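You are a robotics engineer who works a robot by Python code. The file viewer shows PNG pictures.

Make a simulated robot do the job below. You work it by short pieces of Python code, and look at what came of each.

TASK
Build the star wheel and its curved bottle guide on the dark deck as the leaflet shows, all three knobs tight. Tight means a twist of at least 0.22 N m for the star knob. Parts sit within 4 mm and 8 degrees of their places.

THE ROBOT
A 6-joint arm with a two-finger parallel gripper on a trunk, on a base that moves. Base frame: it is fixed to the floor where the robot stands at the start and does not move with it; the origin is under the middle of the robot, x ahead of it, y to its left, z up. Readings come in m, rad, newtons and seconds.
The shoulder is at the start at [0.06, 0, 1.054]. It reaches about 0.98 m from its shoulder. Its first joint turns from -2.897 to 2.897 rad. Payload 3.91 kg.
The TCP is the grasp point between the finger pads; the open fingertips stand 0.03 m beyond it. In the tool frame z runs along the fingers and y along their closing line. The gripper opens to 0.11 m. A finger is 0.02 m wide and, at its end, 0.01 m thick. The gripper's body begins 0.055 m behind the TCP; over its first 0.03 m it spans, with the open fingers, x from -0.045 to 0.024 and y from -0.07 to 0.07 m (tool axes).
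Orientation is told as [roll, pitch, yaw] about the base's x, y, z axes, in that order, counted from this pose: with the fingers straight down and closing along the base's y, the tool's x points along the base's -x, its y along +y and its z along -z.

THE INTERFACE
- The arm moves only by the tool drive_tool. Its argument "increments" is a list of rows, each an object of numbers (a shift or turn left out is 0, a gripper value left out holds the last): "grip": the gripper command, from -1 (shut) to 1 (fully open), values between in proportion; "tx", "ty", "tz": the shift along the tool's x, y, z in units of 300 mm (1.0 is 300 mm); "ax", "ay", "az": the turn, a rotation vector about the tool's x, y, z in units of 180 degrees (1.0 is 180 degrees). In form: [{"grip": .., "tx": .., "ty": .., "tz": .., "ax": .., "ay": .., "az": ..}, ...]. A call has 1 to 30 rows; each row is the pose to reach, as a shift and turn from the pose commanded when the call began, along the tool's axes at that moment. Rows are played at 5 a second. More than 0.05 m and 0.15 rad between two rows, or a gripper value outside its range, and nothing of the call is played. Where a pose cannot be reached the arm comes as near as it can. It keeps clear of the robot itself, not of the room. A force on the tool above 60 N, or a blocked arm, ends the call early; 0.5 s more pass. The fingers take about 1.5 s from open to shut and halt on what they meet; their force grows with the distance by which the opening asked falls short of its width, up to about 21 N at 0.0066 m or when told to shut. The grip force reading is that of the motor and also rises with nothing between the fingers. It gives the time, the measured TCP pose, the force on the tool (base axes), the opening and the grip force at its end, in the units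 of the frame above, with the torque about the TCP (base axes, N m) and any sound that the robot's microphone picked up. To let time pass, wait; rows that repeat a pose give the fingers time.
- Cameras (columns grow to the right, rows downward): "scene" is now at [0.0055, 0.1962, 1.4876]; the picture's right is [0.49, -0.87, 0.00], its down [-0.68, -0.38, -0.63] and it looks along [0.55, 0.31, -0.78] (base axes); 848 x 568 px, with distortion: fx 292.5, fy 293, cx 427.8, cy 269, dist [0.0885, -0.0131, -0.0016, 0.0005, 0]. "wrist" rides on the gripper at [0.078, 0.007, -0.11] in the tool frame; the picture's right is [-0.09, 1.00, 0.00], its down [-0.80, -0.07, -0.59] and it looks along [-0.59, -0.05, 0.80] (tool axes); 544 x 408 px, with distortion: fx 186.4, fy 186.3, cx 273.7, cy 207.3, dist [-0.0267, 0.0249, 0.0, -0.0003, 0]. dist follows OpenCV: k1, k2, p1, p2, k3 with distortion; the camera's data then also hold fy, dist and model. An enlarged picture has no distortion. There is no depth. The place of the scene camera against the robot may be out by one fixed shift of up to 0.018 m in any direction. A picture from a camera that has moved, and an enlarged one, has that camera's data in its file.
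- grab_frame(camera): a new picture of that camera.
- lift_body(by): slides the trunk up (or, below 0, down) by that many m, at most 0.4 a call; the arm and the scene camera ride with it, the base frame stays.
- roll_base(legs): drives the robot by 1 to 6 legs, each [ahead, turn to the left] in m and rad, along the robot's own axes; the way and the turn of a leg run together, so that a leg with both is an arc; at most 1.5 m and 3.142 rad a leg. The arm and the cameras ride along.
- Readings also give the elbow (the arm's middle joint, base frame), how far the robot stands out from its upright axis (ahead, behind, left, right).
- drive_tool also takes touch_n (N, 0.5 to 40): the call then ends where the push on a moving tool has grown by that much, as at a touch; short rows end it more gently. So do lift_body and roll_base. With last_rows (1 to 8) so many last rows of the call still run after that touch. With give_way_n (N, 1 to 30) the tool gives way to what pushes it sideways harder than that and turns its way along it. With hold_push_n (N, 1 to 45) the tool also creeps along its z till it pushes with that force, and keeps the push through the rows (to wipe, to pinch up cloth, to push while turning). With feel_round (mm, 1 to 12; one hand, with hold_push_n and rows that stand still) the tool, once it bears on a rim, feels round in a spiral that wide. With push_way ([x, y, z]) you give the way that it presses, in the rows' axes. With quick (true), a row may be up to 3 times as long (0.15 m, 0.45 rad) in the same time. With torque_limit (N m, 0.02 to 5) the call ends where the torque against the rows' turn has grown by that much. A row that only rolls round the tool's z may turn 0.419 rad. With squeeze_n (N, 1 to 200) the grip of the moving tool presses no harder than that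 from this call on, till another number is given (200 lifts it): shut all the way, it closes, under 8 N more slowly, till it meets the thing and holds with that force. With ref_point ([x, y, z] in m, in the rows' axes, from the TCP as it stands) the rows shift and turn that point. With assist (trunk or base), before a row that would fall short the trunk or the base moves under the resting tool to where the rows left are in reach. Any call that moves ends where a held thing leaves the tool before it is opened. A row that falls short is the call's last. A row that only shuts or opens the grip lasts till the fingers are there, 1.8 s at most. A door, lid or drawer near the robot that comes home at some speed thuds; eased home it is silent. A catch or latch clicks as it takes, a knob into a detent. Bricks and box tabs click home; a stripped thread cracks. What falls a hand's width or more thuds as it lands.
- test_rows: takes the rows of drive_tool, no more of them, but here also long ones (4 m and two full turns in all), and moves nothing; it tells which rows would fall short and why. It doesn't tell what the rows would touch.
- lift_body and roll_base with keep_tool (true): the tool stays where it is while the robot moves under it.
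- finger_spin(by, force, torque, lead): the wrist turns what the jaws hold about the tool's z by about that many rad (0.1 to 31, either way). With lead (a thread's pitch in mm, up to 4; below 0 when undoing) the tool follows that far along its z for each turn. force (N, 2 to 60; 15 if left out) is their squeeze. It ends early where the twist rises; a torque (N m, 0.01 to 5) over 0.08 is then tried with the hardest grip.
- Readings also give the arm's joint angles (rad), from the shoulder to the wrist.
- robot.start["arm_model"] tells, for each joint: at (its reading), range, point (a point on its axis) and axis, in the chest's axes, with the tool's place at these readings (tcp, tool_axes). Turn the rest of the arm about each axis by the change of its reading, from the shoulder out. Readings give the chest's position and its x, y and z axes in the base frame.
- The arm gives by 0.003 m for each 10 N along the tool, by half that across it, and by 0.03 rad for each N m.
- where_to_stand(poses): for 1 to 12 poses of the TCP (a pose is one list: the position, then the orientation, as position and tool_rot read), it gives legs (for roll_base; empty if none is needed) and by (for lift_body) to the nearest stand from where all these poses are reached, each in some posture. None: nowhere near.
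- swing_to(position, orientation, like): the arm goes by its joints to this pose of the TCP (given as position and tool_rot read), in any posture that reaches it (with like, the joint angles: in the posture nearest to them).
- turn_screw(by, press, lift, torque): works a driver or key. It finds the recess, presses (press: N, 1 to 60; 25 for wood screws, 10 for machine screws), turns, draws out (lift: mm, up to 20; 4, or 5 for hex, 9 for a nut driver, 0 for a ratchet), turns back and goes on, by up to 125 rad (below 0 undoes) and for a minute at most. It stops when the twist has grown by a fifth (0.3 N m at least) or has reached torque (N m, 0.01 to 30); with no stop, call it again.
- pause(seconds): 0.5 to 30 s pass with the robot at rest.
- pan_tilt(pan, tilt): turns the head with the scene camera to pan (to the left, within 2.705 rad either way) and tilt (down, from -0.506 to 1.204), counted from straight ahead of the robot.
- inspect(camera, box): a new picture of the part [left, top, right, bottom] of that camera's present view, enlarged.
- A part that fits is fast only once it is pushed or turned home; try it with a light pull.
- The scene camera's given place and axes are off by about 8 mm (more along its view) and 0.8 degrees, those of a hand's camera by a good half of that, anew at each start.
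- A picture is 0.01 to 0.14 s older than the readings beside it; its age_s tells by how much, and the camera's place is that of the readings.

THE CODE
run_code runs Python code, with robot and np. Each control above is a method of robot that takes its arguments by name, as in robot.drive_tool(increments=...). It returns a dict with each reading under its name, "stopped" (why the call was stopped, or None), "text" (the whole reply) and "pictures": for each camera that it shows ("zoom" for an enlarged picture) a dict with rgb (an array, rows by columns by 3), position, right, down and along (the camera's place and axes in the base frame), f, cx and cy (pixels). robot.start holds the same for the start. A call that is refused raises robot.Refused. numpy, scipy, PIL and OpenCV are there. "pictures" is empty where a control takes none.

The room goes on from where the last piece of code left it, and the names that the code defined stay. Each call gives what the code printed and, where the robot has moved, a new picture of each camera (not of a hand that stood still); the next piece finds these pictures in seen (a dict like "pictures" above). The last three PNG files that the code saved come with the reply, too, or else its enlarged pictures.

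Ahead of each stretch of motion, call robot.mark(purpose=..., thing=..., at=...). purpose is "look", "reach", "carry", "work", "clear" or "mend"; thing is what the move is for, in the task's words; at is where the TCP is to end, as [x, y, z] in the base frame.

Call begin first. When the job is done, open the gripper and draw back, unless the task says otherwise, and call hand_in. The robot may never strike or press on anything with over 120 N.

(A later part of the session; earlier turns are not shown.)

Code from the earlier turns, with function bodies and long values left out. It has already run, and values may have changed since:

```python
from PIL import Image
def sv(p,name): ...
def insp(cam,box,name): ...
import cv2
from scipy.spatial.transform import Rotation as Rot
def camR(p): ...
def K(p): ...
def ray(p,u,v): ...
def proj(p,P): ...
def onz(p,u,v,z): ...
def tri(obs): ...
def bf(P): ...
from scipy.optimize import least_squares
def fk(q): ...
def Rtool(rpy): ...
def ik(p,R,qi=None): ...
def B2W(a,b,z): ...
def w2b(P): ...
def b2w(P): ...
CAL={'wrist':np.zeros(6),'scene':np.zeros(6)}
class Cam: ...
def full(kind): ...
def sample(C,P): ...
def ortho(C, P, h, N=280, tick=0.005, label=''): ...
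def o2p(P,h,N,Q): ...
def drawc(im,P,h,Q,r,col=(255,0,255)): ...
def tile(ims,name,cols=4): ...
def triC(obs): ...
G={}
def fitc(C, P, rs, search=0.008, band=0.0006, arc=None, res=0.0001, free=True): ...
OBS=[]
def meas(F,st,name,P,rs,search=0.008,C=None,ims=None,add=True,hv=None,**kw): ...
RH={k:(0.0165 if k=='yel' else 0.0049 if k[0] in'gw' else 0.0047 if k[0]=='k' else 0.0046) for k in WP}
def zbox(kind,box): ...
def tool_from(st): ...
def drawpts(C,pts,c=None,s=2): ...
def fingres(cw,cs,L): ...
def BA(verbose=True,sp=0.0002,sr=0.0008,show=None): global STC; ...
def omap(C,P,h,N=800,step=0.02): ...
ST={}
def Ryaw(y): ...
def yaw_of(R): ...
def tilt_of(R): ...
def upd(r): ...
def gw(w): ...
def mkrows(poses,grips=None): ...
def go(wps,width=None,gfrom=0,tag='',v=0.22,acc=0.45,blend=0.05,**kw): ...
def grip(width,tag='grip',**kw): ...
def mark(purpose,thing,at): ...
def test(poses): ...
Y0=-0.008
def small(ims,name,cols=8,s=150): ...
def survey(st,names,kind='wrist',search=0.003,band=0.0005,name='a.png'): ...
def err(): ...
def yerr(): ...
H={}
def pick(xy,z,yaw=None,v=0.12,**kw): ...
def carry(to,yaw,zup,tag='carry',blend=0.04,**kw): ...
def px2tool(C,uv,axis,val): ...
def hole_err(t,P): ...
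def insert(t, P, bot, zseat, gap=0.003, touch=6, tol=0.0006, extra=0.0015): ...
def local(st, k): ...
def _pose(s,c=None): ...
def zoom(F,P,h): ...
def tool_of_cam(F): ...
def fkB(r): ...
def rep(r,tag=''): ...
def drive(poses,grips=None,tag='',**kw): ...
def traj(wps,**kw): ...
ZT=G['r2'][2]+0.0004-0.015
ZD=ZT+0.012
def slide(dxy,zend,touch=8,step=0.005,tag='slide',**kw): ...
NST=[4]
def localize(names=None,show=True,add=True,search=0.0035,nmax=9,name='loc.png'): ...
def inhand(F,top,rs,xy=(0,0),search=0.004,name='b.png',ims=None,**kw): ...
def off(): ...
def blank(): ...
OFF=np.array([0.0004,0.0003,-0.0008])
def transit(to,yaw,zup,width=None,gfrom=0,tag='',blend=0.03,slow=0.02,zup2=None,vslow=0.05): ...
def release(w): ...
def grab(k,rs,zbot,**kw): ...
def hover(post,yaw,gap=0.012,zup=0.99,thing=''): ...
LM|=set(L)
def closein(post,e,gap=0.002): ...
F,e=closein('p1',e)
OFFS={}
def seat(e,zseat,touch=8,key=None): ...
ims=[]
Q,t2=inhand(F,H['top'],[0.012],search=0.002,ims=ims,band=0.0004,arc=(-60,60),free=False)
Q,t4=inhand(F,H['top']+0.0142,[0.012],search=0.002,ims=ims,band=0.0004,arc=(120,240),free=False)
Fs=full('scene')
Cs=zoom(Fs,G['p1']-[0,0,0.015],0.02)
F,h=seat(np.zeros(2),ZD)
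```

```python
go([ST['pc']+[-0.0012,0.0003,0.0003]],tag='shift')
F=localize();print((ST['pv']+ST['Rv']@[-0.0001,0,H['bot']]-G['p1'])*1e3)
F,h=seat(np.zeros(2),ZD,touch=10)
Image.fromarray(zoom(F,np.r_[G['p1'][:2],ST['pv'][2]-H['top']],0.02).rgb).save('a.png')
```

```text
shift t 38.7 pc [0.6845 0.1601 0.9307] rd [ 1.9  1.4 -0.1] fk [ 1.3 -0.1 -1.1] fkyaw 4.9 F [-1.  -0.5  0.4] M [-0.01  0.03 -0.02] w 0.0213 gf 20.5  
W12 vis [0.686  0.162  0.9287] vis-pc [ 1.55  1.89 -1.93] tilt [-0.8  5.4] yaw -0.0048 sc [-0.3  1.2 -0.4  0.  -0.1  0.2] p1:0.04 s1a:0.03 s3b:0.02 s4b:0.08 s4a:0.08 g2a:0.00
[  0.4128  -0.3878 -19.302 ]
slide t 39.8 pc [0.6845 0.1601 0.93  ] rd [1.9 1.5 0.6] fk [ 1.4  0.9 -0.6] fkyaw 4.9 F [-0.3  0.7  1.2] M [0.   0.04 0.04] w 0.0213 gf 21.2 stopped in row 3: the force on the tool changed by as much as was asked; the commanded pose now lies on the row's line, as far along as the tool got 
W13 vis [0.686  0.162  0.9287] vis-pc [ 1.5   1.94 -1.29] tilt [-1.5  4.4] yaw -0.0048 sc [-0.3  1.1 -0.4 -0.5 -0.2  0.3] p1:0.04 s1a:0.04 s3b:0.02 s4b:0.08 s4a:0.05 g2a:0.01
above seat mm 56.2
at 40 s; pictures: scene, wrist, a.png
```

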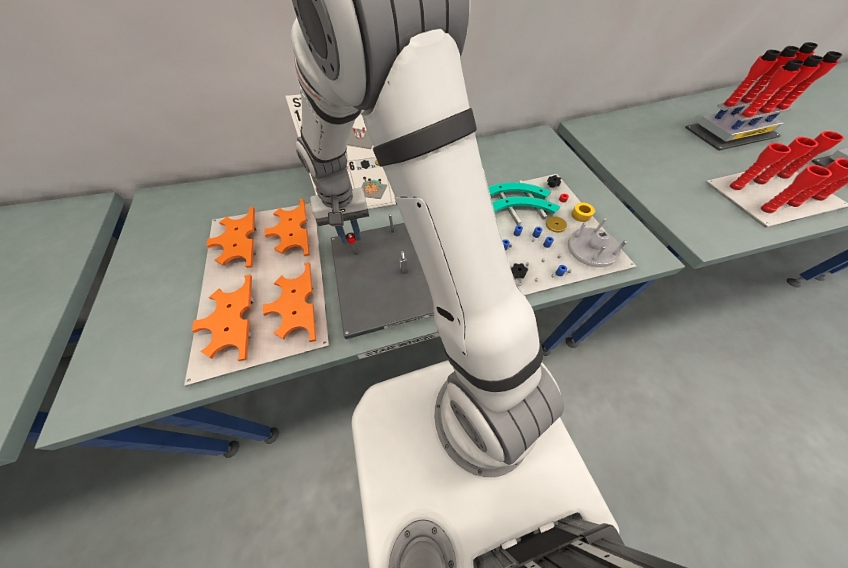

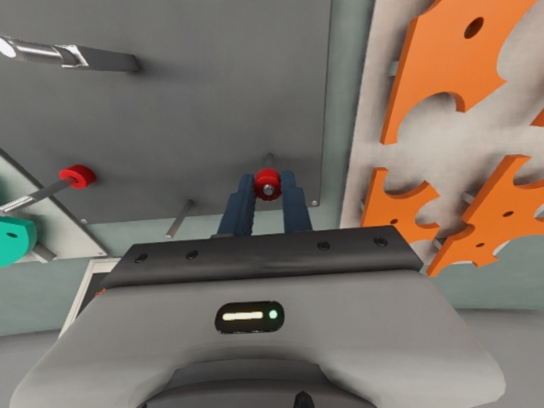

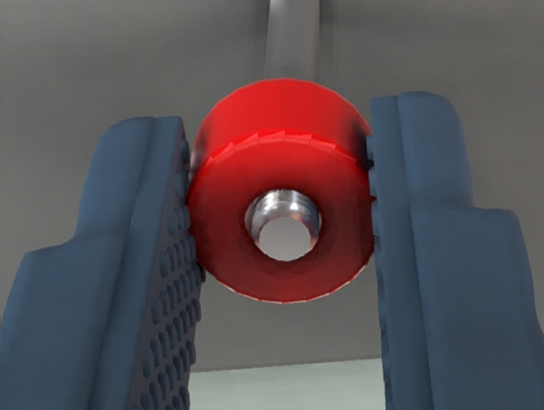

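```python
mark('mend','red spacer',np.r_[G['p1'][:2],ZD+H['bot']])
R=ST['Rc']
drive([(np.array([0.6856,0.1600,z]),R) for z in (0.934,0.937,0.935,0.9325)],tag='re-centre')
F=localize();e=(ST['pv']+ST['Rv']@[-0.0001,0,H['bot']]-G['p1']);print(e*1e3)
Image.fromarray(zoom(F,np.r_[G['p1'][:2],ST['pv'][2]-H['top']],0.02).rgb).save('b.png')
F,h=seat(e[:2]*0.7,ZD,touch=10)
Image.fromarray(zoom(F,np.r_[G['p1'][:2],ST['pv'][2]-H['top']],0.02).rgb).save('a.png')
```

```text
re-centre t 40.9 pc [0.6856 0.16   0.9325] rd [-0.2  2.7 -0.4] fk [ 0.5  1.2 -0.5] fkyaw 4.9 F [-0.7  0.1  0.4] M [-0.02  0.04  0.02] w 0.0213 gf 20.9  
W14 vis [0.686  0.1626 0.9313] vis-pc [ 0.36  2.55 -1.19] tilt [-1.3  3.8] yaw -0.0046 sc [-0.3 -0.3 -0.3 -1.5 -0.2  0. ] p1:0.02 p2:0.08 s1a:0.09 s3b:0.05 s4b:0.07 s4a:0.01 g2a:0.02
[  0.3865   0.1611 -16.7256]
slide t 42.0 pc [0.6853 0.1599 0.9291] rd [-0.   1.5 -0. ] fk [0.6 0.6 0. ] fkyaw 5.4 F [-3.   0.8 -0.4] M [ 0.01  0.11 -0.01] w 0.0213 gf 21.2 stopped in row 3: the force on the tool changed by as much as was asked; the commanded pose now lies on the row's line, as far along as the tool got 
W15 vis [0.686  0.1622 0.9282] vis-pc [ 0.71  2.36 -0.88] tilt [-1.3  8.3] yaw -0.0044 sc [ 0.2  0.3 -0.1  1.1  0.2 -0.2] p1:0.04 s1a:0.05 s3b:0.04 s4b:0.07 s4a:0.03 g2a:0.01
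above seat mm 55.7
at 42 s; pictures: scene, wrist, b.png, a.png
```

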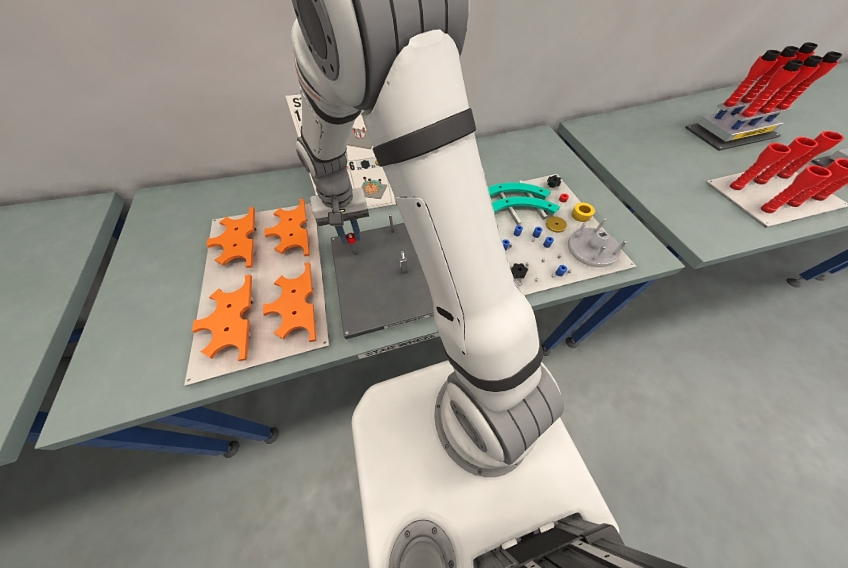

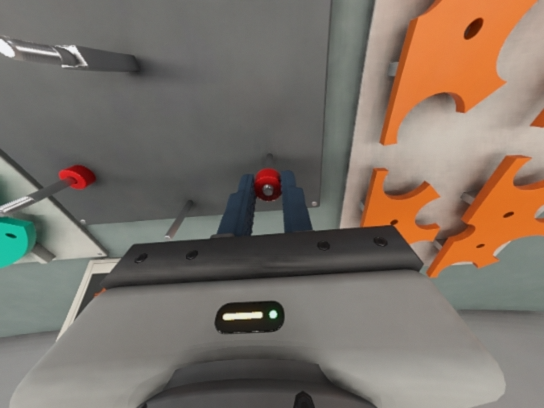

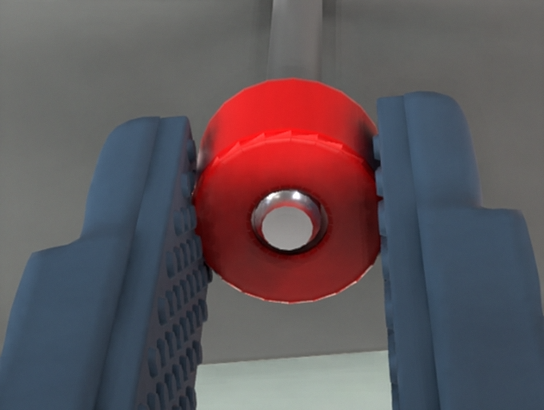

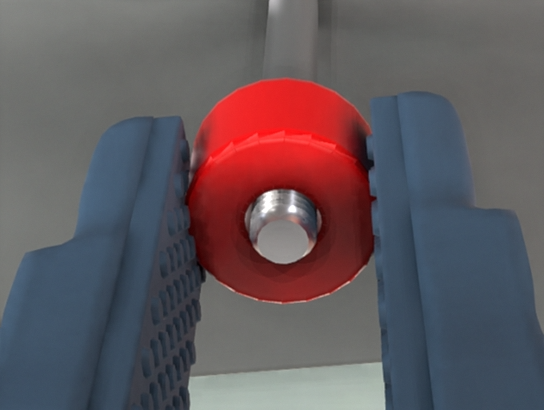

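```python
r=drive([(ST['pc'].copy(),ST['Rc'])]*5,tag='feel',hold_push_n=8,feel_round=2)
print(r['text'])
F=localize();print('above seat',(ST['pv'][2]-H['bot']-ZD)*1e3)
Image.fromarray(zoom(F,np.r_[G['p1'][:2],ST['pv'][2]-H['top']],0.02).rgb).save('a.png')
```

```text
feel t 66.2 pc [0.6845 0.162  0.8742] rd [-0.5 -0.7 -0.5] fk [0.5 0.7 0.5] fkyaw 22.6 F [ 1.6 -3.9  8.4] M [-0.1   0.06  0.02] w 0.0213 gf 21.2  ['mean force: [-1.65, 0.0, 5.1]', 'the tool went since the first touch: [-0.0016, -0.0004, -0.0001]']
clock: 66.2
position: [0.4143, 0.5677, 0.8737]
tool_rot: [0.003, -0.022, 0.723]
ft_force: [3.7, -1.9, 8.4]
mean force: [-1.65, 0.0, 5.1]
moment: [-0.11, -0.02, 0.02]
width: 0.0213
finger_force: 21.2
joint angles: [-0.325, 0.576, 0.0, 1.991, -0.005, 0.553, 0.333]
elbow: [0.2956, 0.3652, 1.3708]
joints allow a turn about the tool's z of: [2.618, -3.316]
the tool went since the first touch: [-0.0016, -0.0004, -0.0001]
trunk travel left (down, up): [-0.479, 0.131]
robot x, y, heading: [0.1259, 0.1093, 0.733]
stands out: [0.573, 0.26, 0.263, 0.263]
chest position: [0.1276, 0.107, 1.0544]
chest axes: [[0.747, 0.6648, 0.0003], [-0.6648, 0.747, 0.0004], [0.0001, -0.0005, 1.0]]
head pan, tilt: [-0.3, 0.977]
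W16 vis [0.6847 0.1625 0.8727] vis-pc [ 0.2   0.54 -1.52] tilt [  4.5 -17.8] yaw 0.0142 sc [ 0.2 -0.1 -0.3 -0.   0.4 -0.1] s4a:0.00
above seat 0.0939068743526228
at 66 s; pictures: scene, wrist, a.png
```

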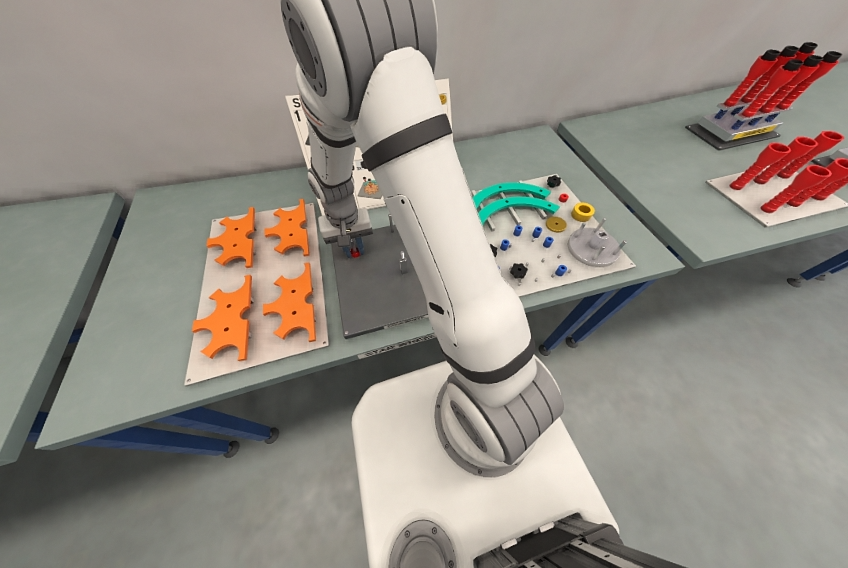

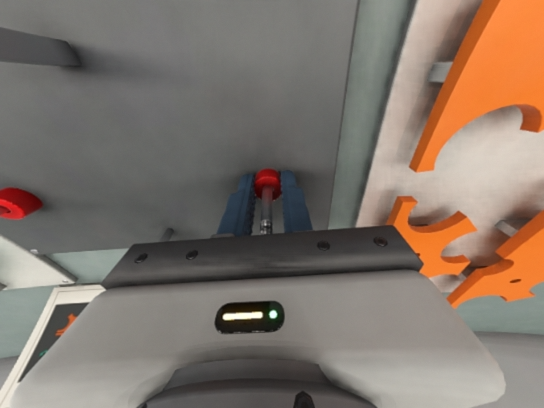

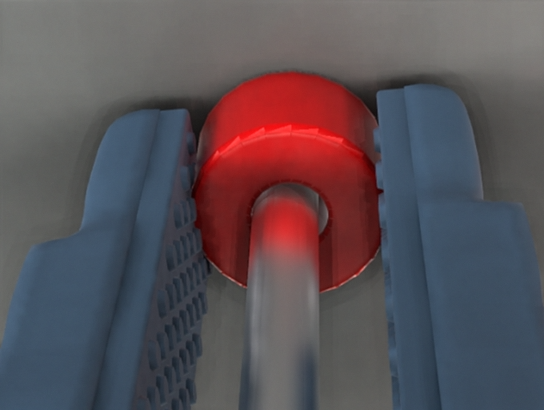

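```python
RBIAS=Rot.from_rotvec([-0.001,0.0042,0.0035]).as_matrix()
def anchor(F=None,o=None):
    # re-estimate the commanded pose from the unloaded, measured one
    pf,Rf=fkB(ST['r']);Rf=Rot.from_rotvec([0,0,-0.0048]).as_matrix()@Rf
    Ra=RBIAS.T@ST['Rv'];Rm=Rot.from_matrix([Ra,Ra,Rf]).mean().as_matrix()
    ST['Rc']=Rm;ST['pc']=ST['pv']-(OFF if o is None else o);print('anchor',ST['pc'],(tilt_of(Rm)*1e3).round(1),round(yaw_of(Rm),4),'fk tilt',(tilt_of(Rf)*1e3).round(1))
mark('clear','red spacer',ST['pc']+[0,0,0.1])
release(0.042)
F=localize();anchor(o=np.array([0.0003,0.0024,-0.001]))
mark('reach','red spacer',np.r_[G['red3'][:2],ZT+0.0335])
transit(np.r_[G['red3'][:2],0.895]-OFF,Y0,0.985,tag='reach',zup2=0.96)
F=localize()
```

```text
open t 67.4 pc [0.6845 0.162  0.8742] rd [-0.2 -0.9 -0.6] fk [ 0.2 -0.1 -0.8] fkyaw 23.0 F [ 0.4 -0.   0.7] M [-0.05 -0.02 -0.03] w 0.0425 gf 0.1  ['mean force: [0.07, -0.11, 0.66]']
W17 vis [0.685  0.1624 0.8726] vis-pc [ 0.5   0.42 -1.62] tilt [  6.4 -17.4] yaw 0.0136 sc [ 0.2  0.  -0.3 -0.1  0.4 -0.1] s4a:0.00
anchor [0.6847 0.16   0.8736] [  6.8 -21. ] 0.0102 fk tilt [  5.9 -19.7]
reach t 72.4 pc [ 0.721  -0.4825  0.8958] rd [-13.8   0.   -3.2] fk [-13.7  -0.7  -3.3] fkyaw -17.9 F [-0.5  0.  -0.9] M [-0.01  0.02  0.02] w 0.0425 gf 0.2  
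W18 vis [ 0.7067 -0.4824  0.8903] vis-pc [-14.38   0.1   -5.51] tilt [2.4 9.2] yaw -0.0275 sc [-1.1 -0.8 -0.1  0.2 -1.2  0.9] g1c:0.25 red3:0.02 g1b:0.05
at 72 s; pictures: scene, wrist, 289_zoom.png, 290_zoom.png, 291_zoom.png
```

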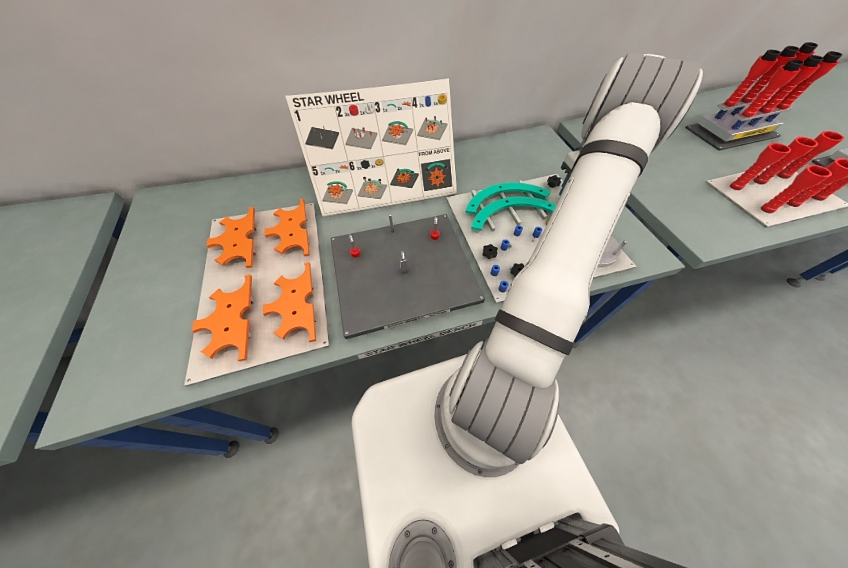

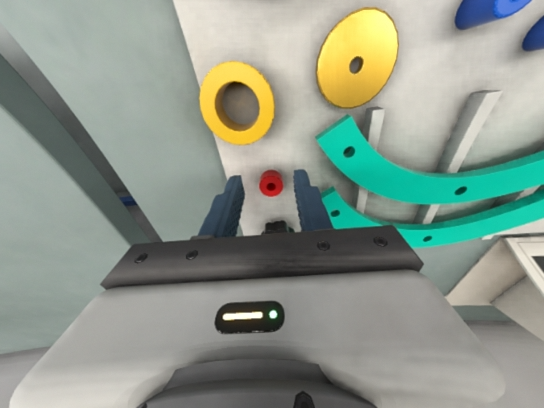

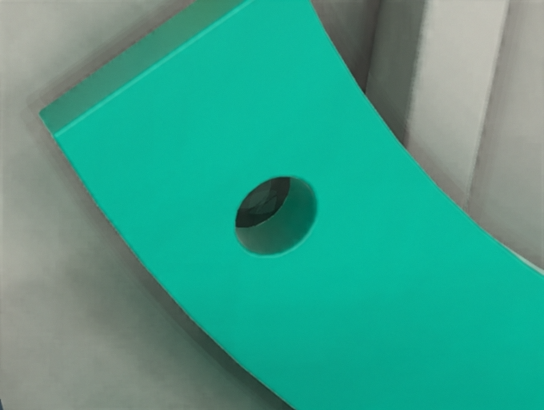

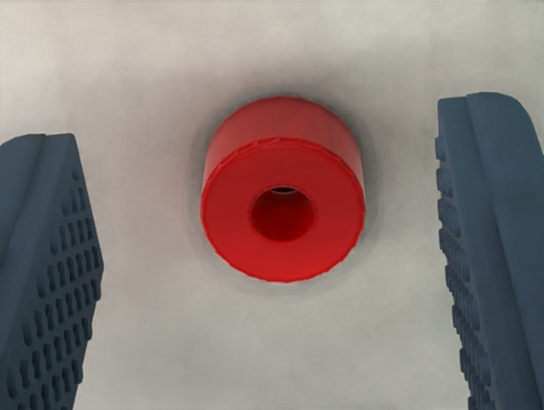

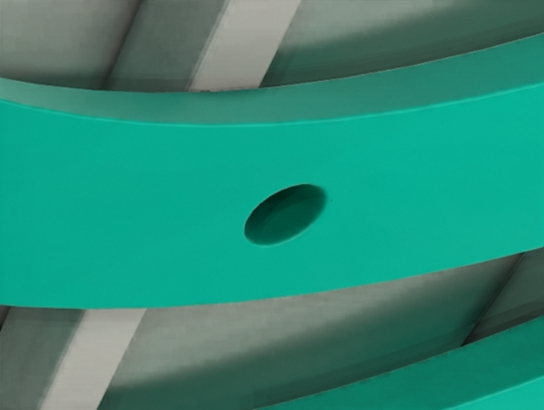

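```python
anchor(o=np.array([0.0003,0.0,-0.0012]))
ims=[]
for k in ['yel','wash']: meas(F,F.st,k,G[k],RH[k],search=0.003,ims=ims)
G['g2c']=G['g2c'];meas(F,F.st,'g2c',G['g2c'],RH['g2c'],search=0.003,ims=ims)
tg=np.r_[G['red3'][:2],ZT+0.0335]-off()
go([np.r_[tg[:2],0.882,Y0],np.r_[tg,Y0]],v=0.1,blend=0.008,tag='down')
F=grab('red3',H['rs'],ZT)
small(ims,'b.png')
```

```text
anchor [ 0.7064 -0.4824  0.8915] [2.5 4.7] -0.0309 fk tilt [0.7 4.3]
W18 yel    [ 0.6479 -0.4968  0.8509] d [0.18 0.52] r [16.12] e 0.04 in 0.98
W18 wash   [ 0.6338 -0.4088  0.8357] d [ 0.76 -1.25] r [5.12] e 0.04 in 0.72
W18 g2c    [ 0.7562 -0.4197  0.8502] d [-0.16  0.09] r [4.83] e 0.03 in 0.98
down t 73.6 pc [ 0.7211 -0.4822  0.8618] rd [ 0.3  0.6 -0.3] fk [ 0.3 -0.  -1. ] fkyaw -1.6 F [-0.8 -0.1 -0.4] M [-0.01 -0.02 -0.01] w 0.0425 gf 0.0  
grip t 74.4 pc [ 0.7211 -0.4822  0.8618] rd [-0.1  0.7 -0.4] fk [-0.1 -0.3 -0.7] fkyaw -0.5 F [-0.3 -0.3  0.9] M [0.01 0.01 0.04] w 0.0225 gf 21.3  ['mean force: [-0.13, 0.15, 0.56]']
W19 vis [ 0.7205 -0.4814  0.8589] vis-pc [-0.62  0.84 -2.86] tilt [ 1.2 -0.3] yaw -0.0104 sc [ 0.   0.2  0.5 -0.9 -0.5  1.1] g1c:0.09 g1b:0.10 g2b:0.06
held [ 0.7215 -0.4813  0.8417] in tool [-0.93  0.02 17.22] [4.48] e 0.04 in 0.81
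at 74 s; pictures: scene, wrist, a.png, b.png
```

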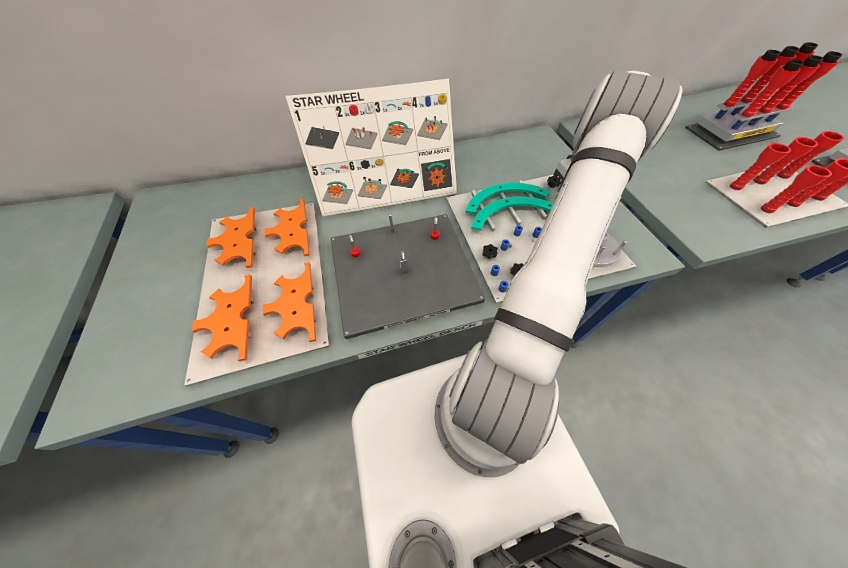

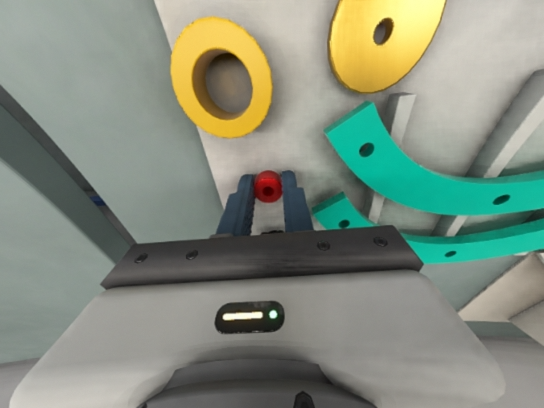

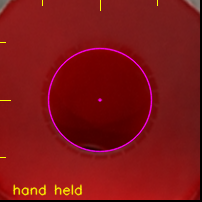

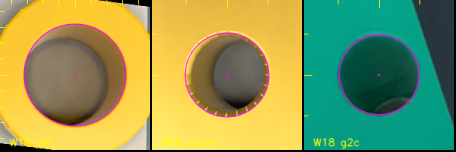

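```python
RBIAS=np.eye(3)
def hover(post,yaw,gap=0.012,zup=0.99,o=None,zup2=None):
    t=Ryaw(yaw)@np.r_[H['t'][:2],0]
    to=np.r_[G[post][:2]-t[:2],G[post][2]+gap+H['bot']]-(OFF if o is None else o)
    transit(to,yaw,zup,tag='carry',zup2=zup2)
    F=localize();Q,t=inhand(F,H['top'],H['rs'],xy=H['t'][:2],search=0.002,name='a.png');H['t']=t
    e=(Q-G[post])[:2];print('hole-post mm',(e*1e3).round(2));return F,e
mark('carry','red spacer',np.r_[G['p2'][:2],ZD+H['bot']])
F,e=hover('p2',Y0,o=np.array([0.0003,0.0015,-0.001]),gap=0.010,zup=0.985)
```

```text
carry t 78.9 pc [0.7353 0.05   0.9474] rd [-0.5  1.2  0.4] fk [0.3 0.3 1.5] fkyaw -0.1 F [-0.5  0.4  0.7] M [ 0.04  0.02 -0.02] w 0.0213 gf 20.8  
W20 vis [0.7348 0.0515 0.9469] vis-pc [-0.46  1.52 -0.5 ] tilt [0.4 1.4] yaw -0.0097 sc [-0.8  0.5  0.2  0.5  0.9 -0.4] p1:0.05 p3:0.05 g1a:0.01 s3b:0.07 g2a:0.09 s3a:0.11 g2b:0.05
held [0.7355 0.0515 0.9297] in tool [-0.72  0.05 17.22] [4.35] e 0.06 in 0.72
hole-post mm [-0.99  0.06]
at 79 s; pictures: scene, wrist, a.png
```

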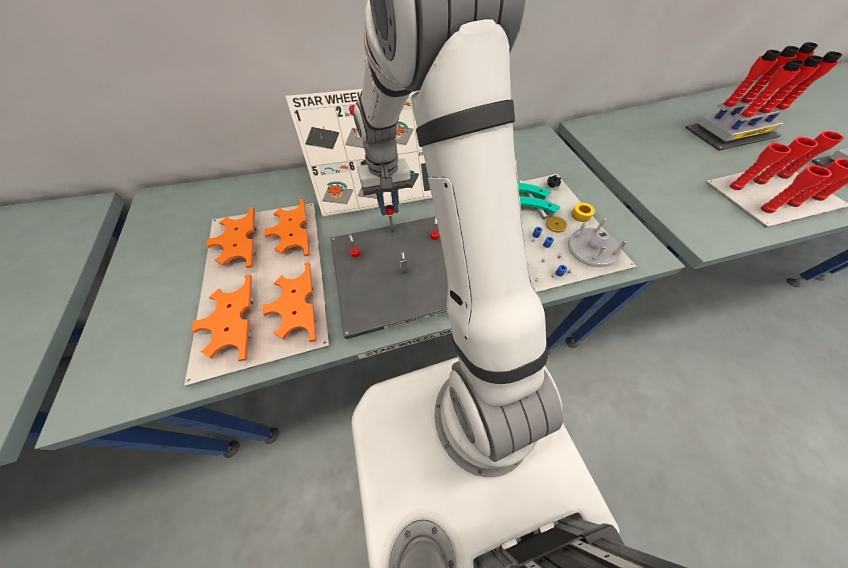

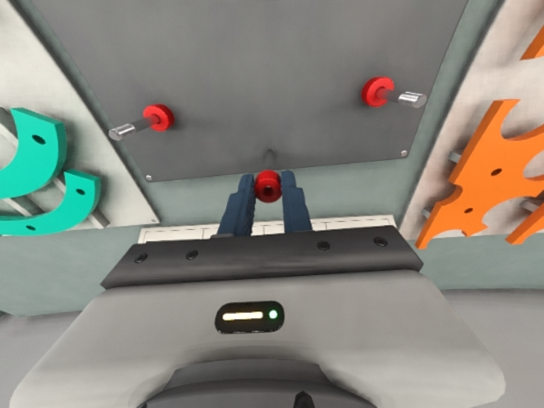

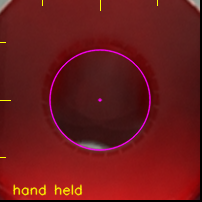

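```python
F,h=seat(np.array([-0.0004,0.0]),ZD,touch=10,key='p2')
Image.fromarray(zoom(F,np.r_[G['p2'][:2],ST['pv'][2]-H['top']],0.02).rgb).save('a.png')
```

```text
slide t 82.4 pc [0.7357 0.05   0.8694] rd [0.  1.8 3.2] fk [-0.6  1.4  3.8] fkyaw 0.0 F [-1.3 -0.1  9.6] M [-0.04  0.06  0.01] w 0.0213 gf 21.4  
W21 vis [0.7344 0.0528 0.8709] vis-pc [-1.28  2.83  1.55] tilt [-1.6 -0.6] yaw -0.0104 sc [0. 0. 0. 0. 0. 0.] 
above seat mm 0.1
at 82 s; pictures: scene, wrist, a.png
```

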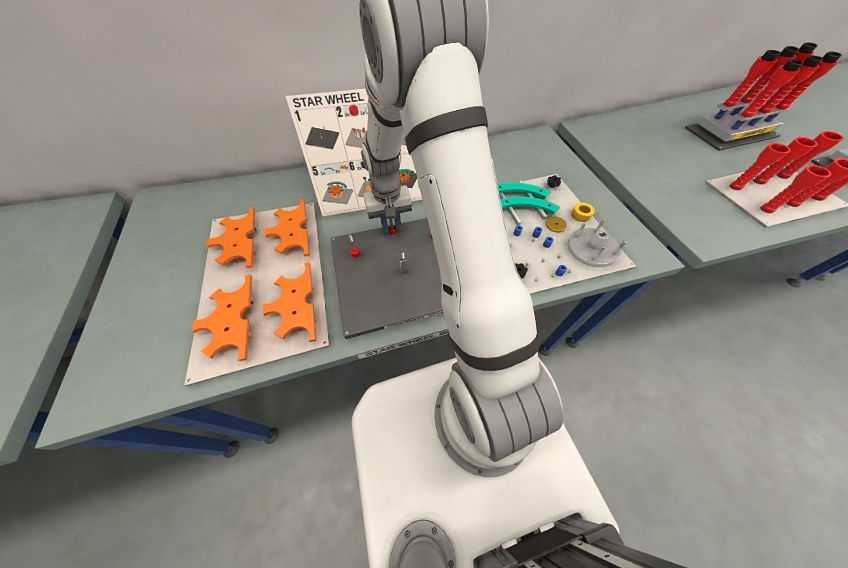

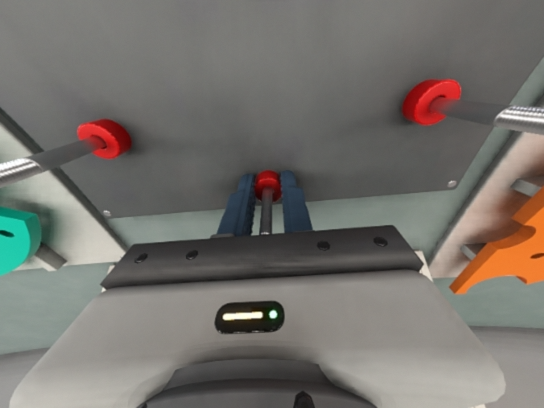

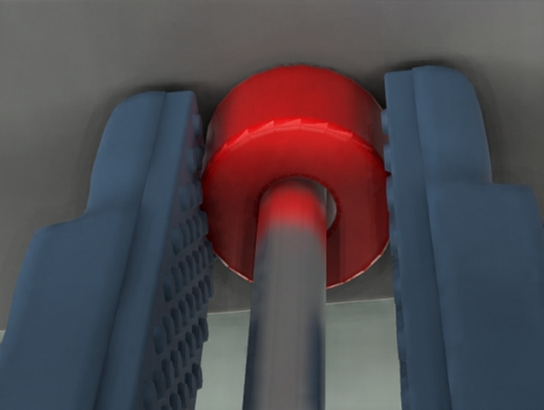

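```python
mark('clear','red spacer',ST['pc']+[0,0,0.1])
release(0.052)
G['hub']=np.array([0.5302,-0.4555,0.885])
mark('reach','hub',np.r_[G['hub'][:2],0.888])
transit(np.r_[G['hub'][:2],0.925]-OFF,Y0,0.985,tag='reach',zup2=0.975)
F=localize()
ims=[]
for k,P in {'h1':[0.5705,-0.426],'h2':[0.5701,-0.4845],'h3':[0.4898,-0.484],'h4':[0.4901,-0.4264]}.items():
    G[k]=np.r_[P,0.8925];RH[k]=0.0026
    meas(F,F.st,k,G[k],RH[k],search=0.003,ims=ims,add=False,band=0.0005)
small(ims,'a.png')
Image.fromarray(ortho(zoom(F,G['hub'],0.02),G['hub'],0.02,N=600,tick=0.001)).save('b.png')
Fs=full('scene');P=np.r_[G['c'][:2],0.897];Image.fromarray(ortho(zoom(Fs,P,0.02),P,0.02,N=600,tick=0.001)).save('c.png')
```

```text
open t 83.8 pc [0.7357 0.05   0.8694] rd [0.4 1.8 2.9] fk [-0.3  1.4  3.1] fkyaw 0.0 F [ 0.3 -0.3  0.1] M [-0.02  0.01  0.02] w 0.0524 gf 0.1  ['mean force: [-0.05, -0.16, 0.2]']
reach t 88.6 pc [ 0.5298 -0.4558  0.9258] rd [1.5 3.4 2.3] fk [2.2 1.9 2.1] fkyaw -2.0 F [-0.3  0.1  0.3] M [ 0.01 -0.01  0.03] w 0.0524 gf 0.0  
W22 vis [ 0.5328 -0.4526  0.9263] vis-pc [2.98 3.25 0.49] tilt [-0.2  0.3] yaw -0.0079 sc [-0.1 -0.3  0.   0.2 -0.1 -0.1] b7:3.01 b6:2.09 b5:1.97 b3:2.30 k2:2.66 g1a:2.18
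W22 h1     [ 0.5732 -0.4262  0.8925] d [ 2.74 -0.23] r [2.77] e 0.04 in 0.69
W22 h2     [ 0.573  -0.4845  0.8925] d [2.86 0.02] r [2.78] e 0.04 in 0.74
W22 h3     [ 0.4918 -0.4842  0.8925] d [ 1.96 -0.16] r [2.74] e 0.06 in 0.70
W22 h4     [ 0.493  -0.4258  0.8925] d [2.94 0.6 ] r [2.57] e 0.06 in 0.88
at 89 s; pictures: scene, wrist, a.png, b.png, c.png
```

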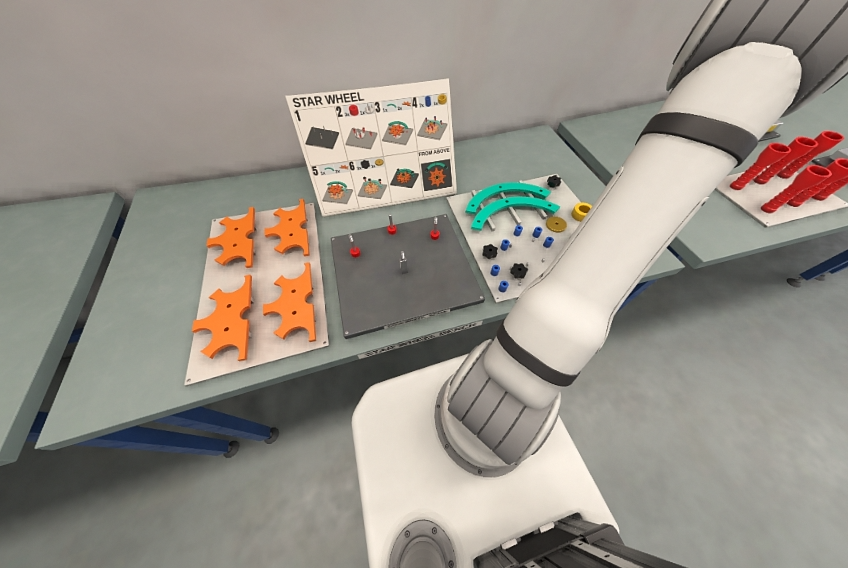

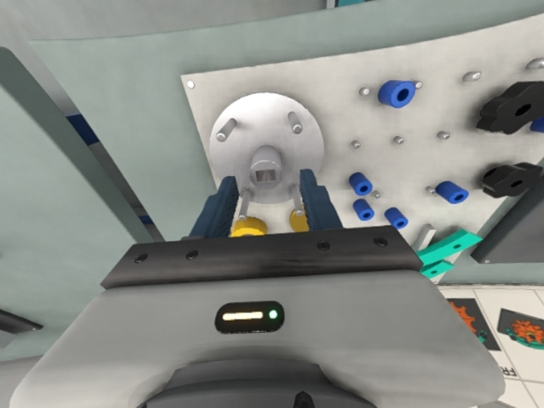

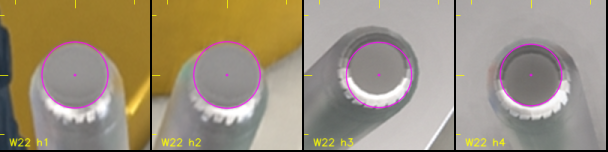

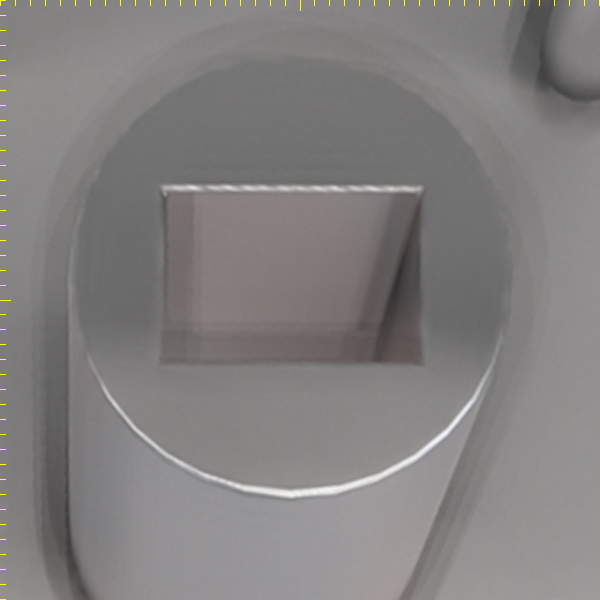

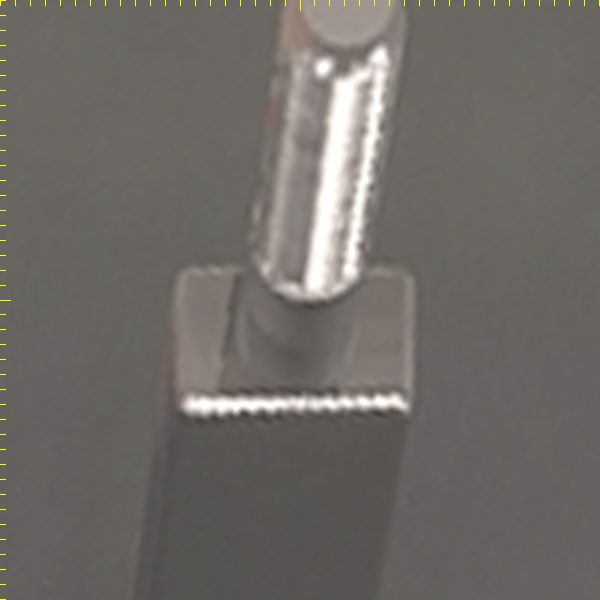

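```python
def localize(names=None,show=True,add=True,search=0.0045,nmax=9):
    F=full('wrist');NST[0]+=1;st='W%d'%NST[0];obs=[];cand=[]
    for k in (LM if names is None else names):
        o,R=F.pose()
        if (G[k]-o)@R[:,2]<0.03: continue
        u=F.proj(G[k])[0]
        if 10<u[0]<534 and 10<u[1]<398 and (u[1]<248-0.065*(u[0]-130)-8 or u[0]<90 or u[0]>440): cand.append((np.linalg.norm(G[k]-o),k))
    for dist,k in sorted(cand):
        if len(obs)>=nmax: break
        C=zoom(F,G[k],RH[k]+search+0.002);Q,rr,e,inl=fitc(C,G[k],[RH[k]],search,band=0.0004)
        if inl>0.72 and abs(rr[0]-RH[k])<0.00028: obs.append((k,C,C.proj(Q)[0],Q,rr))
    def f(x,c):
        o=[x/np.r_[[0.0012]*3,[0.0015]*3]]
        for k,C,uv,_,_ in obs:
            dd=np.linalg.norm(G[k]-C.o0);e=(C.proj(G[k],CAL['wrist']+x)[0]-uv)/C.K[0,0]*dd/0.00012;o.append(e/(1+(e@e)/c)**0.4)
        return np.concatenate(o)
    x=np.zeros(6)
    for c in (1e5,200,30,6): x=least_squares(f,x,x_scale=1e-3,args=(c,)).x
    F.sc=x
    res={k:np.linalg.norm(C.proj(G[k],CAL['wrist']+x)[0]-uv)/C.K[0,0]*np.linalg.norm(G[k]-C.o0)*1e3 for k,C,uv,_,_ in obs}
    if add:
        for k,C,uv,_,_ in obs:
            if res[k]<0.4: OBS.append((st,C,k,uv))
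    pv,Rv=tool_of_cam(F);ST['pv'],ST['Rv']=pv,Rv;F.st=st;F.n=len(obs)
    if show: print(st,'vis',pv,'vis-pc',((pv-ST['pc'])*1e3).round(2),'tilt',(tilt_of(Rv)*1e3).round(1),'yaw %.4f'%yaw_of(Rv),'sc',(x*1e3).round(1),' '.join(f'{k}:{v:.2f}' for k,v in res.items()))
    blank();return F
F=localize()
ims=[]
for k in ['h1','h2','h3','h4']: meas(F,F.st,k,G[k],RH[k],search=0.003,ims=ims,add=False,band=0.0005)
meas(F,F.st,'hub',G['hub'],[0.0147],search=0.003,ims=ims,add=False,band=0.0008)
small(ims,'a.png')
Image.fromarray(ortho(zoom(F,G['hub'],0.02),G['hub'],0.02,N=600,tick=0.001)).save('b.png')
```

```text
W23 vis [ 0.5307 -0.4532  0.9261] vis-pc [0.94 2.62 0.26] tilt [-0.5  1.4] yaw -0.0097 sc [-0.7 -1.8 -1.   1.3 -1.5  1.1] b7:0.02 b6:0.03 b5:0.01 b3:0.06 g1a:0.07
W23 h1     [ 0.571  -0.427   0.8925] d [ 0.46 -0.98] r [2.77] e 0.04 in 0.72
W23 h2     [ 0.5706 -0.4851  0.8925] d [ 0.51 -0.59] r [2.79] e 0.04 in 0.80
W23 h3     [ 0.4901 -0.4852  0.8925] d [ 0.3  -1.19] r [2.79] e 0.07 in 0.59
W23 h4     [ 0.491  -0.4264  0.8925] d [0.86 0.04] r [2.56] e 0.06 in 0.88
W23 hub    [ 0.5298 -0.4556  0.885 ] d [-0.44 -0.12] r [14.48] e 0.05 in 0.80
at 89 s; pictures: a.png, b.png
```

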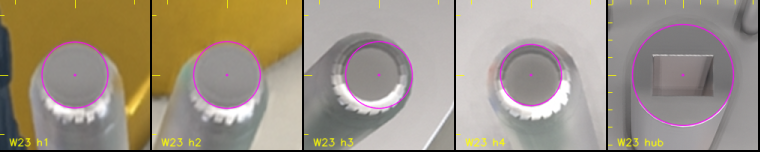

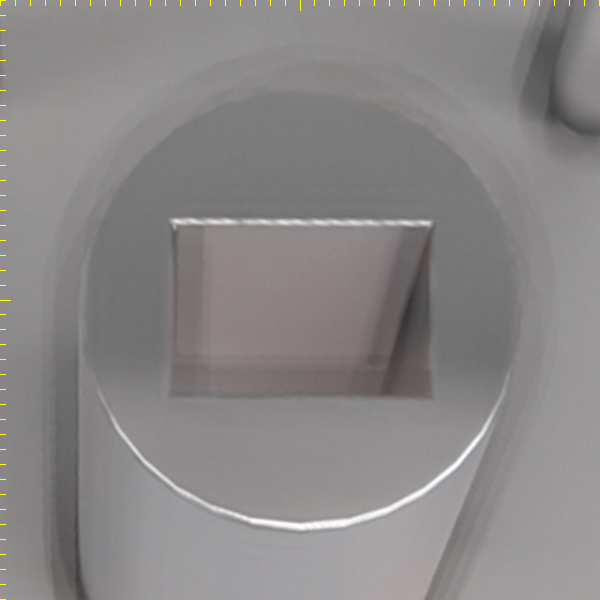

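```python
G['hub']=np.array([0.5302,-0.4557,0.8843])
ST['pc']=ST['pv']-np.array([0.0005,0.0,-0.0005])
tg=np.r_[G['hub'][:2],0.888]-off()
go([np.r_[tg[:2],0.912,Y0],np.r_[tg,Y0]],v=0.1,blend=0.008,tag='down')
H['rs']=[0.0145]
F=grab('hub',H['rs'],ZT)
Cg=zoom(F,G['hub'],0.02);Image.fromarray(ortho(Cg,G['hub'],0.02,N=600,tick=0.001)).save('b.png')
mark('carry','hub',np.r_[G['c'][:2],ZD+H['bot']])
F,e=hover('c',Y0,o=np.array([0.0003,0.0015,-0.001]),gap=0.008,zup=1.01)
```

```text
down t 89.8 pc [ 0.5297 -0.4557  0.8885] rd [ 0.8  0.8 -0.3] fk [ 0.7 -0.7 -0.1] fkyaw -0.1 F [ 0.3  0.3 -0.8] M [ 0.   -0.01  0.02] w 0.0524 gf 0.1  
grip t 90.7 pc [ 0.5297 -0.4557  0.8885] rd [ 0.8  0.7 -0.5] fk [ 0.5 -0.5 -0.9] fkyaw -0.1 F [ 0.2 -1.2 -0.5] M [ 0.2  -0.04  0.  ] w 0.0298 gf 21.2  ['mean force: [0.11, 0.0, 0.04]']
W24 vis [ 0.5293 -0.4561  0.8866] vis-pc [-0.45 -0.38 -1.89] tilt [0.8 1.3] yaw -0.0097 sc [ 0.5 -1.2 -0.5  1.4 -0.2  1.2] b7:0.04 b6:0.06 b3:0.08 g1a:0.01 g2a:0.07
held [ 0.5298 -0.456   0.8843] in tool [-0.59  0.04  2.31] [14.54] e 0.08 in 0.69
carry t 95.0 pc [0.5911 0.051  0.9911] rd [-0.4 -2.4 -1.2] fk [-0.1 -2.9 -1.1] fkyaw -0.0 F [-0.8 -0.1 -5.5] M [ 0.03 -0.01 -0.04] w 0.0298 gf 21.4  
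W25 vis [0.5906 0.0491 0.9888] vis-pc [-0.55 -1.85 -2.34] tilt [0.1 2. ] yaw -0.0093 sc [ 0.7 -0.4 -0.3 -0.2  0.3  0.7] p1:0.10 p3:0.03 b2:0.03 b1:0.10 k2:0.28 s1b:0.07 s1a:0.33 b3:0.06 g1a:0.06
held [0.5913 0.0492 0.9865] in tool [-0.73  0.05  2.31] [14.56] e 0.07 in 0.68
hole-post mm [-0.71 -3.34]
at 95 s; pictures: scene, wrist, b.png, a.png
```

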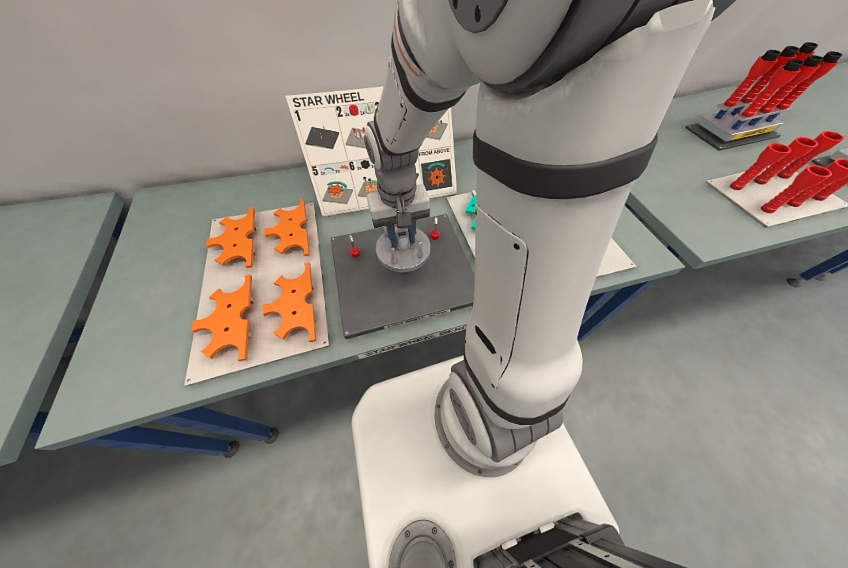

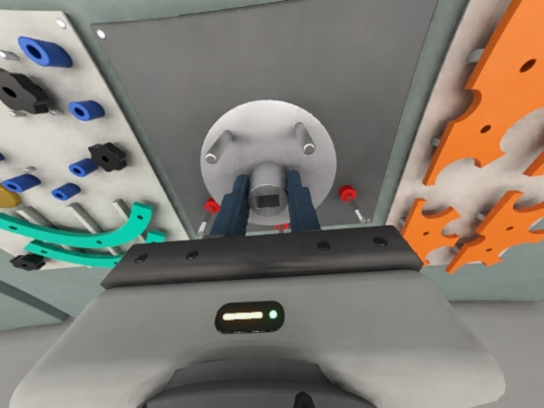

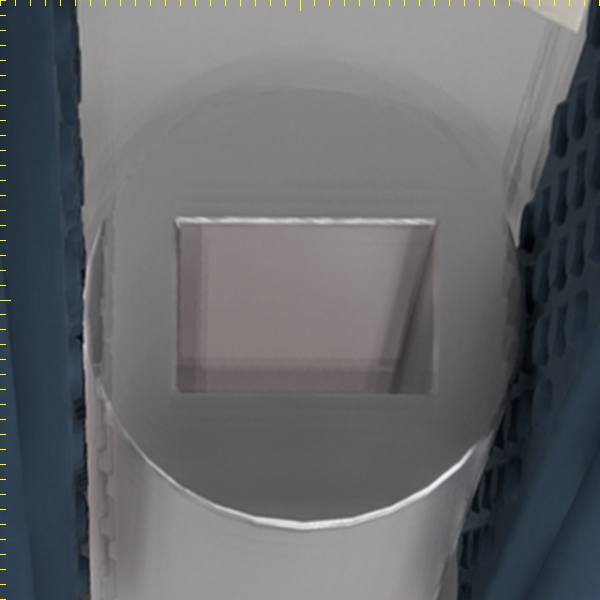

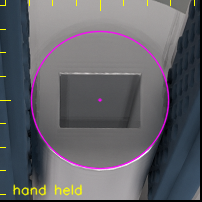

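```python
ims=[]
Q1,t1=inhand(F,H['bot']-0.0146,[0.055],search=0.002,ims=ims,arc=(100,260),band=0.0012)
Q2,t2=inhand(F,H['bot']-0.0146,[0.055],search=0.002,ims=ims,arc=(100,260),band=0.0012,free=False)
Qs=[]
for sy in (1,-1):
    Q3,t3=inhand(F,H['bot']-0.0655,[0.0038],xy=(0.0395,sy*0.029),search=0.002,ims=ims,band=0.0006);Qs.append(Q3)
print('yaw',np.arctan2(-(Qs[0]-Qs[1])[0],(Qs[0]-Qs[1])[1]))
tile([cv2.resize(m,(300,300)) for m in ims],'b.png')
Fs=full('scene');Image.fromarray(zoom(Fs,Q1,0.07).rgb).save('c.png')
```

```text
held [0.5917 0.0474 0.9438] in tool [-1.25 -1.72 44.95] [55.5] e 0.26 in 0.27
held [0.5914 0.0469 0.9438] in tool [-0.92 -2.19 44.95] [55.] e 0.30 in 0.20
held [0.5511 0.078  0.9948] in tool [39.77 28.54 -5.95] [3.97] e 0.06 in 0.66
held [0.5507 0.021  0.9948] in tool [ 39.62 -28.44  -5.95] [4.02] e 0.06 in 0.54
yaw -0.0065319827853517485
at 95 s; pictures: b.png, c.png
```

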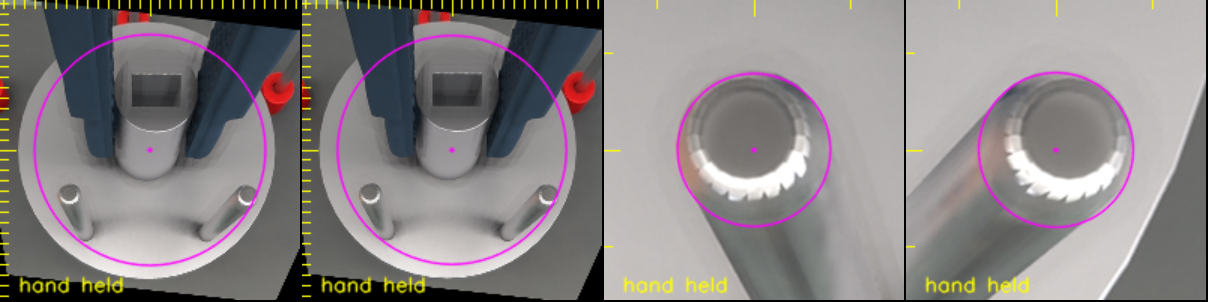

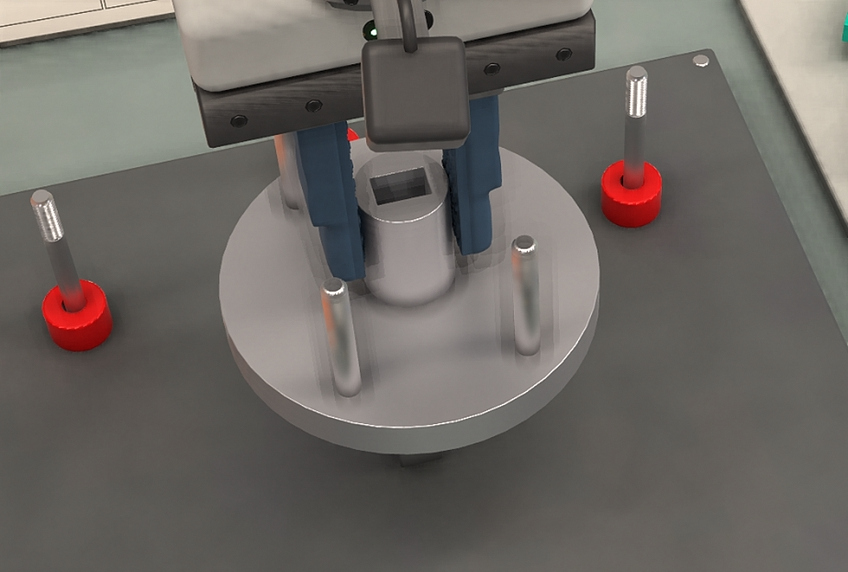

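```python
ims=[]
Q1,t1=inhand(F,H['bot']-0.015,[0.061],search=0.002,ims=ims,arc=(60,300),band=0.0012)
tile([cv2.resize(m,(400,400)) for m in ims],'b.png')
tg=ST['pc']+np.r_[-e,0];z0=tg[2];zend=0.8965+H['bot']-off()[2]
R=ST['Rc']
drive([(np.r_[tg[:2],z0-0.001],R),(np.r_[tg[:2],z0-0.004],R)]+[(np.r_[tg[:2],z],R) for z in np.linspace(z0-0.004,zend,7)[1:]],tag='over stud',touch_n=8)
F=localize();Q,t=inhand(F,H['top'],H['rs'],xy=H['t'][:2],search=0.002,name='a.png')
Q1,t1=inhand(F,H['bot']-0.015,[0.061],search=0.002,ims=ims,arc=(60,300),band=0.0012)
print((Q-G['c'])*1e3,(Q1-G['c'])*1e3)
```

```text
held [0.5913 0.049  0.9442] in tool [-0.79 -0.14 44.55] [61.6] e 0.04 in 0.93
over stud t 97.0 pc [0.5918 0.0543 0.9584] rd [-0.7 -0.2 -0.4] fk [-1.1 -0.4 -1.2] fkyaw 0.1 F [-0.3  0.3 -6.3] M [-0.03  0.01 -0.04] w 0.0298 gf 20.5  
W26 vis [0.59   0.0546 0.956 ] vis-pc [-1.87  0.33 -2.42] tilt [-0.2  2.1] yaw -0.0093 sc [ 0.7 -0.3 -1.   1.9  0.   0.6] b2:0.12 k2:0.27 s1a:0.19 b3:0.09 g1a:0.06 b4:0.07 g1b:0.07 s4b:0.21 s4a:0.10
held [0.5907 0.0547 0.9537] in tool [-0.76  0.03  2.31] [14.58] e 0.07 in 0.62
held [0.5906 0.0545 0.9114] in tool [-0.76 -0.14 44.55] [61.59] e 0.04 in 0.97
[-1.2926  2.1597 31.0888] [ -1.3795   1.9754 -11.1574]
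at 97 s; pictures: scene, wrist, b.png, a.png
```

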